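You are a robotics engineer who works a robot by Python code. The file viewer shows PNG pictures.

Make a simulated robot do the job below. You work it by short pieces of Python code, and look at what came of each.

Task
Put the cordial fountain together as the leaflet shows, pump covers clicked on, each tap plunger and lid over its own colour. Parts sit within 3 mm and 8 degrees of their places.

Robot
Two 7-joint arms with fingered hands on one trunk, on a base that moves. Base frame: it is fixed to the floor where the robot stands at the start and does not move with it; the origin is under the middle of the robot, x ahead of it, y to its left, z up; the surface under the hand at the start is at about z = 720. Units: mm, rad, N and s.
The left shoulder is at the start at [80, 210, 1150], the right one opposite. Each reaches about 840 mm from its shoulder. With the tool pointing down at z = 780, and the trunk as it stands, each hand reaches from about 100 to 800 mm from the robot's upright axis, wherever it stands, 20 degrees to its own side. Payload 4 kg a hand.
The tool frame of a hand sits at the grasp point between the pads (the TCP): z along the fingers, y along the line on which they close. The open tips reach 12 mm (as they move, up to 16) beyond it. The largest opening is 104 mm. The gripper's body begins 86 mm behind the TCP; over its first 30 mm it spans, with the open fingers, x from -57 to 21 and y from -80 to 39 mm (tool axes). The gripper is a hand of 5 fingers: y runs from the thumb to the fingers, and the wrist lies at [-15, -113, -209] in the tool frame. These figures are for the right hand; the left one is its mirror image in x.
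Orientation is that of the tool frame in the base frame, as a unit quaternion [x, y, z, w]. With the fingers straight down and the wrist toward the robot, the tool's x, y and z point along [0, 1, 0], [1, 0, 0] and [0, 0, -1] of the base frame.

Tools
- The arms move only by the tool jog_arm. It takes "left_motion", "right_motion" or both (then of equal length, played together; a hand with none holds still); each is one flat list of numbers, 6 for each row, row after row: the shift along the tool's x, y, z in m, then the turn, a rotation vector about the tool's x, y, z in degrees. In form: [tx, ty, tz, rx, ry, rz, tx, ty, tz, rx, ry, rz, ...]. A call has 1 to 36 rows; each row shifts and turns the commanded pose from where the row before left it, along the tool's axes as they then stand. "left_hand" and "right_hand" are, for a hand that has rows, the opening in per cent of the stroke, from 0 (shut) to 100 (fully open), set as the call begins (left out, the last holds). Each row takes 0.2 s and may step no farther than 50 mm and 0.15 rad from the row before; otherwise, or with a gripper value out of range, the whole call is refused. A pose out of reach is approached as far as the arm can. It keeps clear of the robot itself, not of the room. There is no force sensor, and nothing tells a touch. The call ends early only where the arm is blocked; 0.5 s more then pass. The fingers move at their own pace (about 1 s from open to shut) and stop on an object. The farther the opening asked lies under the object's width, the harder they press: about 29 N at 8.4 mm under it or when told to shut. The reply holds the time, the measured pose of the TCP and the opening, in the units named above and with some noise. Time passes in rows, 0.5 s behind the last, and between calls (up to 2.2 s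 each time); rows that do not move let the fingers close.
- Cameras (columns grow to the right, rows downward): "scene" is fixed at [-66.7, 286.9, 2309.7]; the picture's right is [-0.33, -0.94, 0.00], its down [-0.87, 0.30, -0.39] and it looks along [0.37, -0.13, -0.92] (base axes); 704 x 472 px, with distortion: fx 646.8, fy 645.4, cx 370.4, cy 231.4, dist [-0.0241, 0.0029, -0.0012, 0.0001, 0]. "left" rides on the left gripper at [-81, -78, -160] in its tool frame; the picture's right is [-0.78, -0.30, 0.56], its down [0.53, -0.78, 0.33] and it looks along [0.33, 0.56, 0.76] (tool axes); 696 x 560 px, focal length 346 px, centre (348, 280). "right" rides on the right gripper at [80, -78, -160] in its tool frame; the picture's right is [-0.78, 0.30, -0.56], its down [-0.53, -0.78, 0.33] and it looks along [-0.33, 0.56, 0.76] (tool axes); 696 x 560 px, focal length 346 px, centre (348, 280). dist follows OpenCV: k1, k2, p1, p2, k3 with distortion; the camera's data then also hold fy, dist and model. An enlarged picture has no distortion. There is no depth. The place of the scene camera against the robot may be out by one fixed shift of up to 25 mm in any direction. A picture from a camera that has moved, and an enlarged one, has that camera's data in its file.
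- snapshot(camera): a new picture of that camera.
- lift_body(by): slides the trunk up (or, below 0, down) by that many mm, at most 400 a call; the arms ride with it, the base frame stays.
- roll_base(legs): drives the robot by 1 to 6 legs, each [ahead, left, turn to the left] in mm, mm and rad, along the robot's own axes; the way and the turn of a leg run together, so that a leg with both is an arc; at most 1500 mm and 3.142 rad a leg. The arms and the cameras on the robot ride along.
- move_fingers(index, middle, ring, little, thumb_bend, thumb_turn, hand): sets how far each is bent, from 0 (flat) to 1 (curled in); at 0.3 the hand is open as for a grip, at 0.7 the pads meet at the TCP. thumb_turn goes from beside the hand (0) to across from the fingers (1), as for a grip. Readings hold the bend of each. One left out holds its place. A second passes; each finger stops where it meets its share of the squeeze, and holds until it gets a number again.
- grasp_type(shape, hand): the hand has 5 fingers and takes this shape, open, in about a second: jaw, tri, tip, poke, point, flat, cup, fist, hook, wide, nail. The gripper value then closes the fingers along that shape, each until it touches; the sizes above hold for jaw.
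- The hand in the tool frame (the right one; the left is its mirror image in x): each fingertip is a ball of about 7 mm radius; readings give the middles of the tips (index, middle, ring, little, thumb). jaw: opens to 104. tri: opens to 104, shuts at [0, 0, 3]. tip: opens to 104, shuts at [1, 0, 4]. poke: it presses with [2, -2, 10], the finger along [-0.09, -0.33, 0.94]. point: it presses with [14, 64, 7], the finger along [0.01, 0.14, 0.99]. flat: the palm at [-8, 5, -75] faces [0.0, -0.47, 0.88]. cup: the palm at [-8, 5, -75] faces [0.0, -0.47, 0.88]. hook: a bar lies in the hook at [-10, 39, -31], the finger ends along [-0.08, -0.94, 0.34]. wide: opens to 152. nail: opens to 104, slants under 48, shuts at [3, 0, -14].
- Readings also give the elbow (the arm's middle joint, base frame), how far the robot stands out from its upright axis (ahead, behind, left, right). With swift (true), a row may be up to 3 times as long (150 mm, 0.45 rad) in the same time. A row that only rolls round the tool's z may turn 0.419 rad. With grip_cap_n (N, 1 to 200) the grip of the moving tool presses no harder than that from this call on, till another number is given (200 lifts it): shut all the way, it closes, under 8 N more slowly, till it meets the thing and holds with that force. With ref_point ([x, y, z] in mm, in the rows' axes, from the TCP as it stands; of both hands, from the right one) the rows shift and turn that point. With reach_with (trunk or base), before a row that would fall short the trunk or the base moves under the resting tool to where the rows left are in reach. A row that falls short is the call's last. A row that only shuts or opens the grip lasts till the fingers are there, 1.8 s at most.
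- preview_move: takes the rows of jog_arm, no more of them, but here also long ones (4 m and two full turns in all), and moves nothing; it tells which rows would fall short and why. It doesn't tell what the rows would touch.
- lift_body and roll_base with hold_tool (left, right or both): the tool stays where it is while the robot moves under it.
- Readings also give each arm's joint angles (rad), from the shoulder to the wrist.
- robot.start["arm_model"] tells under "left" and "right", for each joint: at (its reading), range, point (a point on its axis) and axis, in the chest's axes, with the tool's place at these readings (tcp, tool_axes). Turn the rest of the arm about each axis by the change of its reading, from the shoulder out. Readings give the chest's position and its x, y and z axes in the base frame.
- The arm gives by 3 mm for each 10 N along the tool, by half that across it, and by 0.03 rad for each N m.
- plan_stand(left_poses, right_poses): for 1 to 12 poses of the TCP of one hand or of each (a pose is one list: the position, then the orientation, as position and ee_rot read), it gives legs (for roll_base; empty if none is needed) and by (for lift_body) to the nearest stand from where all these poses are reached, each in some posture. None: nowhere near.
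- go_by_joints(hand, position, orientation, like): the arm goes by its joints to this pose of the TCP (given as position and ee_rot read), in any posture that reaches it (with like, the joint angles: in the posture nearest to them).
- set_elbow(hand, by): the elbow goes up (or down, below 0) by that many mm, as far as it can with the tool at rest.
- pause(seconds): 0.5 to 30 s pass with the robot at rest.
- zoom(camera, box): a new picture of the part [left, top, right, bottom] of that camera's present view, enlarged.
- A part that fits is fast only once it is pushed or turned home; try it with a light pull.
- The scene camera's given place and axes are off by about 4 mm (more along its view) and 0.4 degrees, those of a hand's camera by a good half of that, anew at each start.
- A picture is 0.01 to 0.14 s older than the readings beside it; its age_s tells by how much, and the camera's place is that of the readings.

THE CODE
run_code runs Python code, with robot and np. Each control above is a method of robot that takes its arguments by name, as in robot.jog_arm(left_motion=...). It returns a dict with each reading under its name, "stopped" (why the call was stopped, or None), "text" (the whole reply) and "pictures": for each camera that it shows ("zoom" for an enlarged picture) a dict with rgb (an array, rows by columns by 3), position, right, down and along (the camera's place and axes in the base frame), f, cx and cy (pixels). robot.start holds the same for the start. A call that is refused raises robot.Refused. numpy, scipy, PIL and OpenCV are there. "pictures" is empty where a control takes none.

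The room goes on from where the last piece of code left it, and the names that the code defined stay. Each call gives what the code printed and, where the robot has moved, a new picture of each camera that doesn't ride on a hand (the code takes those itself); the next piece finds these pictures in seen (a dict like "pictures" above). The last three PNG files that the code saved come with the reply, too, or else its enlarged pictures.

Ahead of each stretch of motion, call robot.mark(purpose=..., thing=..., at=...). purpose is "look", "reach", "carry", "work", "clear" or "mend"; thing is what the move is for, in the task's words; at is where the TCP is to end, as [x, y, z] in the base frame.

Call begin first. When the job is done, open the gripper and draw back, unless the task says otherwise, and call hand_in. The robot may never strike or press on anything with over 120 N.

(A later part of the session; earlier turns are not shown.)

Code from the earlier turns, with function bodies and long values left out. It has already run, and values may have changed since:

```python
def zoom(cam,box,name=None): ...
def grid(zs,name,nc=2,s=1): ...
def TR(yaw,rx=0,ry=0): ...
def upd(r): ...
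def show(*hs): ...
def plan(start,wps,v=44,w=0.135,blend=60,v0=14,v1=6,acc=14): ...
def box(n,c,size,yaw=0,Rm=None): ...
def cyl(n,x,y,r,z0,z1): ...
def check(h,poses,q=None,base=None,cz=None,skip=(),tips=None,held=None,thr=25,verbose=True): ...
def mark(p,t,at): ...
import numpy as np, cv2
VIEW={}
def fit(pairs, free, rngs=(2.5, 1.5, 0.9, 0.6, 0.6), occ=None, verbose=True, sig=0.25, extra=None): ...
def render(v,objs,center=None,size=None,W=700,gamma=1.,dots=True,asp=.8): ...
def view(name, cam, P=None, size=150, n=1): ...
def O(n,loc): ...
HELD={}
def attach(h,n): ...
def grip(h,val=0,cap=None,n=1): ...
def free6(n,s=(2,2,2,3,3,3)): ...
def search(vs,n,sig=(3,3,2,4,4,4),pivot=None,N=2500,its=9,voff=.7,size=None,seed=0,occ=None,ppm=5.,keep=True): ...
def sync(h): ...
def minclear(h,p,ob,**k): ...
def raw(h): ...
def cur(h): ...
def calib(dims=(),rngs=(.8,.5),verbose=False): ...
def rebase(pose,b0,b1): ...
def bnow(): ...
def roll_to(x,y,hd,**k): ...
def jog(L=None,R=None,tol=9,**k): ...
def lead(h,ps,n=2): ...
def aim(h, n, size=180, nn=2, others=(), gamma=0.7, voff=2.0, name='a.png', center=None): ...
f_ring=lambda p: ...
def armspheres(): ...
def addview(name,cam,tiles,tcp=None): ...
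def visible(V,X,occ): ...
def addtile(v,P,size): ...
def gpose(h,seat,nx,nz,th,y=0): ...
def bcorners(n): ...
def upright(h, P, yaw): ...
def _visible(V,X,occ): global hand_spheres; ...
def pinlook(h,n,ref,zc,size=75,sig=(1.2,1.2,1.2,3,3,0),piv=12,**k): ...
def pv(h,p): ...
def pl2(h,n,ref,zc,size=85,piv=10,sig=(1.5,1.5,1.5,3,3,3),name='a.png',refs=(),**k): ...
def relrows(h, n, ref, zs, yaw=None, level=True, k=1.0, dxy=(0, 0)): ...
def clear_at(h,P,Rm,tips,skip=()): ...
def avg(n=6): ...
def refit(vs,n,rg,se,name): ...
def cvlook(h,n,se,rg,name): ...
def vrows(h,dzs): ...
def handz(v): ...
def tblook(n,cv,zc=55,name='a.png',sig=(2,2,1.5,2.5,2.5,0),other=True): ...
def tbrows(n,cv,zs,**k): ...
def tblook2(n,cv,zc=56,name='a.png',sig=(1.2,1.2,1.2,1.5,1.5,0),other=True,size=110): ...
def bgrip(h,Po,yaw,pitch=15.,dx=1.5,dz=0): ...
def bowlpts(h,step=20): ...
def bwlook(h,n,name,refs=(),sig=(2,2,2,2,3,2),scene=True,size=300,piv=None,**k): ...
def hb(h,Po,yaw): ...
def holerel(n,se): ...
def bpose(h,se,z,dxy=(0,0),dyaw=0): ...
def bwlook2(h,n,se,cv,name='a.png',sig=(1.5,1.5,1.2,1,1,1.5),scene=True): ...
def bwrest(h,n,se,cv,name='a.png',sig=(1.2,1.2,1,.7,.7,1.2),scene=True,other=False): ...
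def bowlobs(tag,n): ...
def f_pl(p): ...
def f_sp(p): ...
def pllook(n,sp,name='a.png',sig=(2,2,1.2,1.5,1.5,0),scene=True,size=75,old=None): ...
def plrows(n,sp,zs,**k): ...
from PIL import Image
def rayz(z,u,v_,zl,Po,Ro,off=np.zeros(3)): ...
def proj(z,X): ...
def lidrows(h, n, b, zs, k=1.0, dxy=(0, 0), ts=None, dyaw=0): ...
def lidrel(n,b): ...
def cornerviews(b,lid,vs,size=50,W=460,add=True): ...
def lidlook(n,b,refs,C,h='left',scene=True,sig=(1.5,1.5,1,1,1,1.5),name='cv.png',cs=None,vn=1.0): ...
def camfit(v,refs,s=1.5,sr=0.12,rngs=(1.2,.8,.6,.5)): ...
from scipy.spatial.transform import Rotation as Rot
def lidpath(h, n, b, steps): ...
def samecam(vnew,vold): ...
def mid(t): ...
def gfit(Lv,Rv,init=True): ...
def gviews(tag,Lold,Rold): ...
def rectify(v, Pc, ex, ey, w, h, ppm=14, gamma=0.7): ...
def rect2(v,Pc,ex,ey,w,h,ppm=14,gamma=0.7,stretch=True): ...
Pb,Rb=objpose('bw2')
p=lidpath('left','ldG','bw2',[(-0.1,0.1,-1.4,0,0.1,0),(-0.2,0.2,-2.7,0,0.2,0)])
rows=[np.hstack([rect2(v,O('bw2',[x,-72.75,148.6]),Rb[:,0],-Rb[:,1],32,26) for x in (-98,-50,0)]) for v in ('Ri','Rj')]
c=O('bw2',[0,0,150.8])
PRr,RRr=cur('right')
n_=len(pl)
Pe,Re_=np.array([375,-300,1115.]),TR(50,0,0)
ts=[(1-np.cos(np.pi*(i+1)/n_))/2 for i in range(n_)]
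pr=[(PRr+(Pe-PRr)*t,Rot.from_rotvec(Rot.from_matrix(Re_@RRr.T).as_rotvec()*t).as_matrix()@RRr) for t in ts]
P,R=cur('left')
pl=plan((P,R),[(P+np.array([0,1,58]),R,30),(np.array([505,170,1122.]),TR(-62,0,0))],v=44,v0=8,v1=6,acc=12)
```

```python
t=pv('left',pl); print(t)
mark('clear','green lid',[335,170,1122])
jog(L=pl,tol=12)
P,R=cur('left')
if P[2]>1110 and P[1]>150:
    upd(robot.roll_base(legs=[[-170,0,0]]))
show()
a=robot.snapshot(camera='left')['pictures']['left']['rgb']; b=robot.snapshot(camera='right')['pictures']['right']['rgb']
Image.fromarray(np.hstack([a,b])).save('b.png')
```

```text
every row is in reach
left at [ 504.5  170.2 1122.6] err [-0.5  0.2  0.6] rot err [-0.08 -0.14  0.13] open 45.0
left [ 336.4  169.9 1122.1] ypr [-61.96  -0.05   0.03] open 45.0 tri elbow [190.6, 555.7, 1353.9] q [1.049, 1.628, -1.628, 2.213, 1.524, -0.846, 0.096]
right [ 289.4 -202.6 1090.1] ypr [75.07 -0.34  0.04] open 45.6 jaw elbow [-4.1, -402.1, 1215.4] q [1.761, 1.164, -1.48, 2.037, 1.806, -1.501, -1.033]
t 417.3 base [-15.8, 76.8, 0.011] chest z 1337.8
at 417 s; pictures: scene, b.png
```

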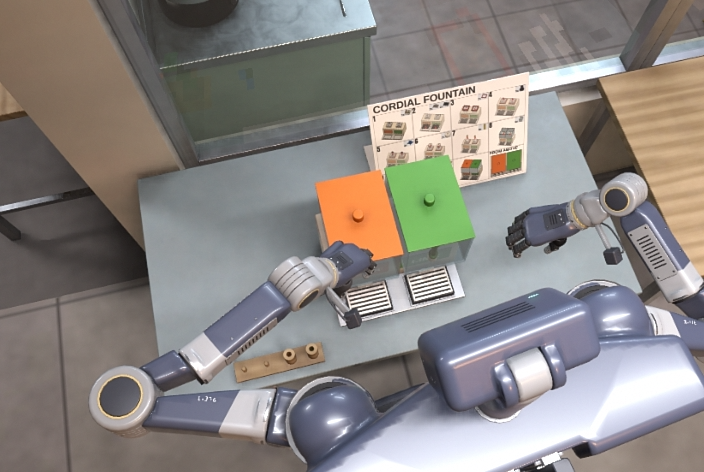

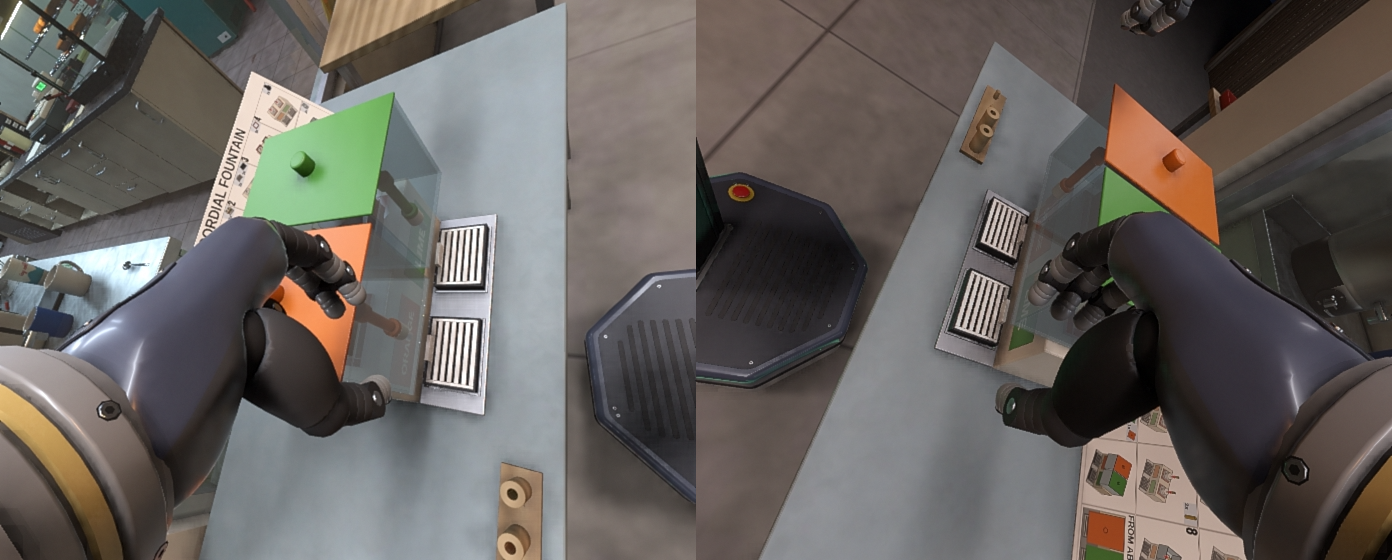

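```python
view('Sz','scene',np.array([480,20,960.]),420,2); VIEW['Sz']['arms']=None
view('Lz','left',np.array([430,20,930.]),480,3)
for n in ('ldO','ldG'):
    fit([('Sz',n)],{k:s for k,s in free6(n,(1.5,1.5,.3,.3,.3,1)).items()},rngs=(1.5,1,.6))
search(['Lz','Lz'],'ldG',sig=(0,)*6,voff=2.5,N=1200,its=7)
camfit('Lz',['ldG','ldO','gr1','gr2'],s=2,sr=.2,rngs=(1.5,1,.6))
lidrel('ldO','bw1'); lidrel('ldG','bw2')
grid([render('Lz',['plO','plG','ldO','ldG','bw1','bw2'],center=np.array([410,25,930.]),size=400,W=1100,gamma=0.7)],'l0.png',nc=1)
z1=zoom('scene',[290,120,550,340]); z2=zoom('left',[340,150,520,420])
grid([z1],'z.png',nc=1); grid([z2],'z2.png',nc=1)
```

```text
Sz/ldO:262/263 0.14
ldO.x=498.48(+0.50±0.13)  ldO.y=102.84(+1.24±0.07)  ldO.z=309.70(-0.12±0.28)  ldO.rx=0.07(-0.19±0.15)  ldO.ry=0.07(-0.15±0.08)  ldO.yaw=-6.09(-0.04±0.05)
Sz/ldG:329/331 0.15
ldG.x=484.11(+0.94±0.13)  ldG.y=-55.67(-0.04±0.09)  ldG.z=309.15(-0.12±0.28)  ldG.rx=0.27(-0.31±0.11)  ldG.ry=-0.07(-0.34±0.07)  ldG.yaw=-5.72(+0.16±0.04)
search ldG score 0.74 [ 0.    0.    0.    0.    0.    0.   -0.44  2.02 -0.94 -0.21  1.95 -1.06]
Lz/ldG:208/265 0.20  Lz/ldO:62/90 0.27  Lz/gr1:283/470 0.27  Lz/gr2:183/447 0.45
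Lz.0=0.45(+1.10±0.18)  Lz.1=1.83(-2.14±0.27)  Lz.2=1.70(+3.69±0.11)  Lz.3=0.19(+0.19±0.02)  Lz.4=0.28(+0.28±0.02)  Lz.5=0.03(+0.03±0.03)
ldO rel bw1 [ 0.89 -0.2  -6.25] rot [-0.4  -0.05  0.12] corners [[1.0, -0.4, -5.9], [0.7, -0.4, -6.8], [1.0, 0.0, -5.7], [0.7, 0.0, -6.6]]
ldG rel bw2 [ 1.41  0.03 -6.89] rot [ 0.23 -0.26 -0.14] corners [[1.2, 0.3, -7.6], [1.6, 0.3, -7.1], [1.2, -0.2, -6.7], [1.6, -0.2, -6.2]]
at 417 s; pictures: l0.png, z.png, z2.png
```

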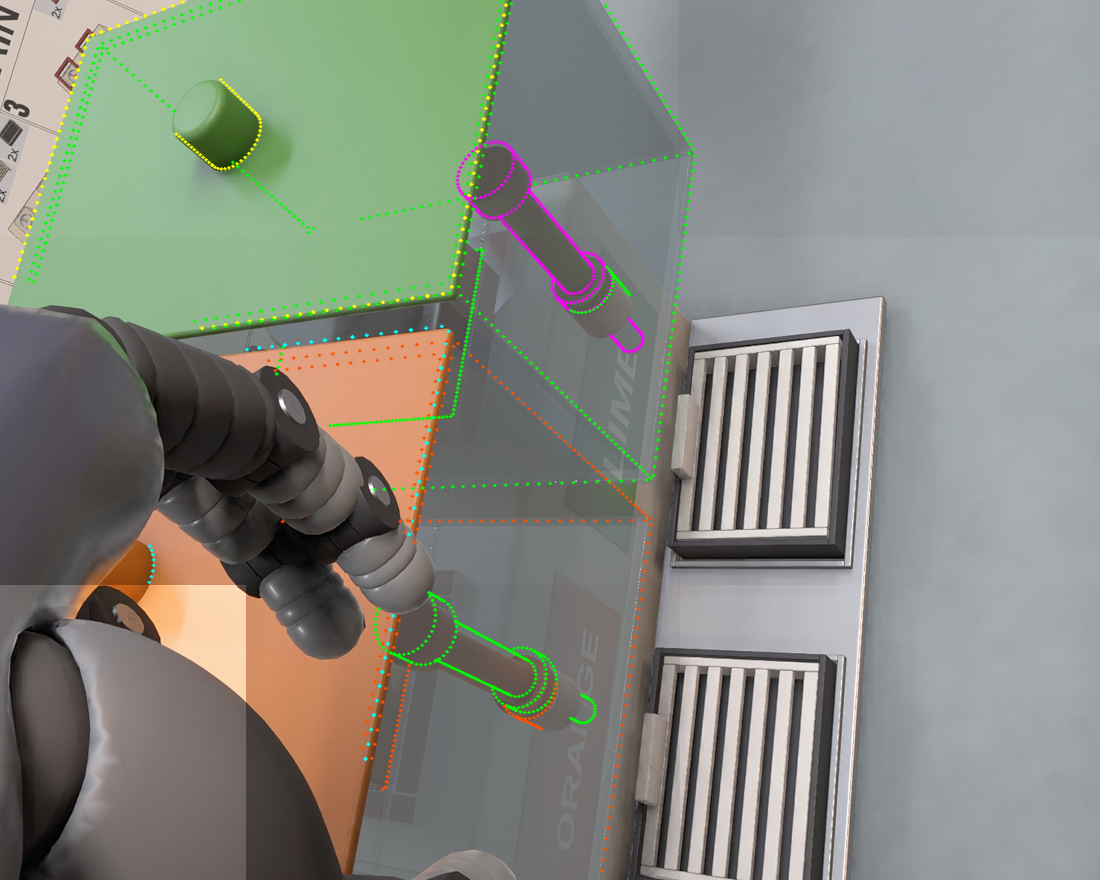

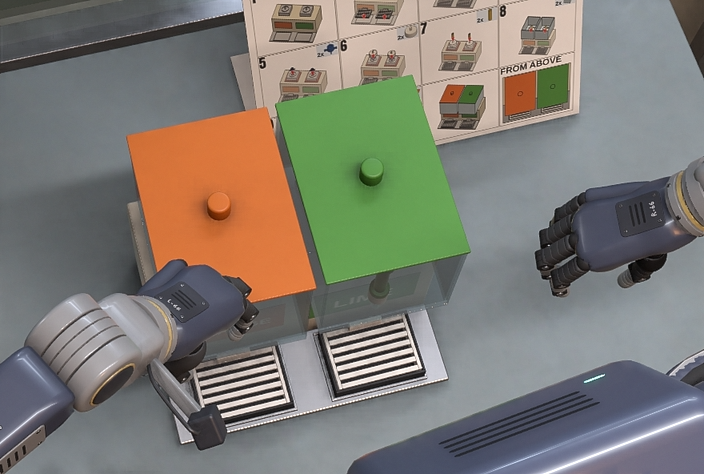

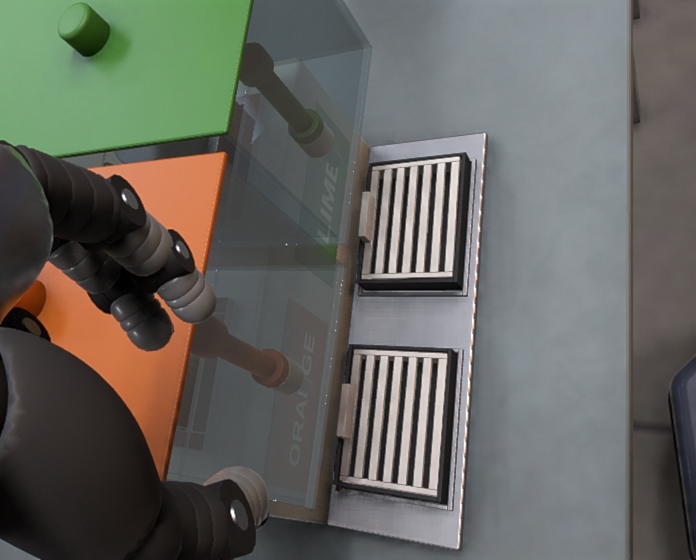

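Request:
hand_in()

```text
Handed in.
```

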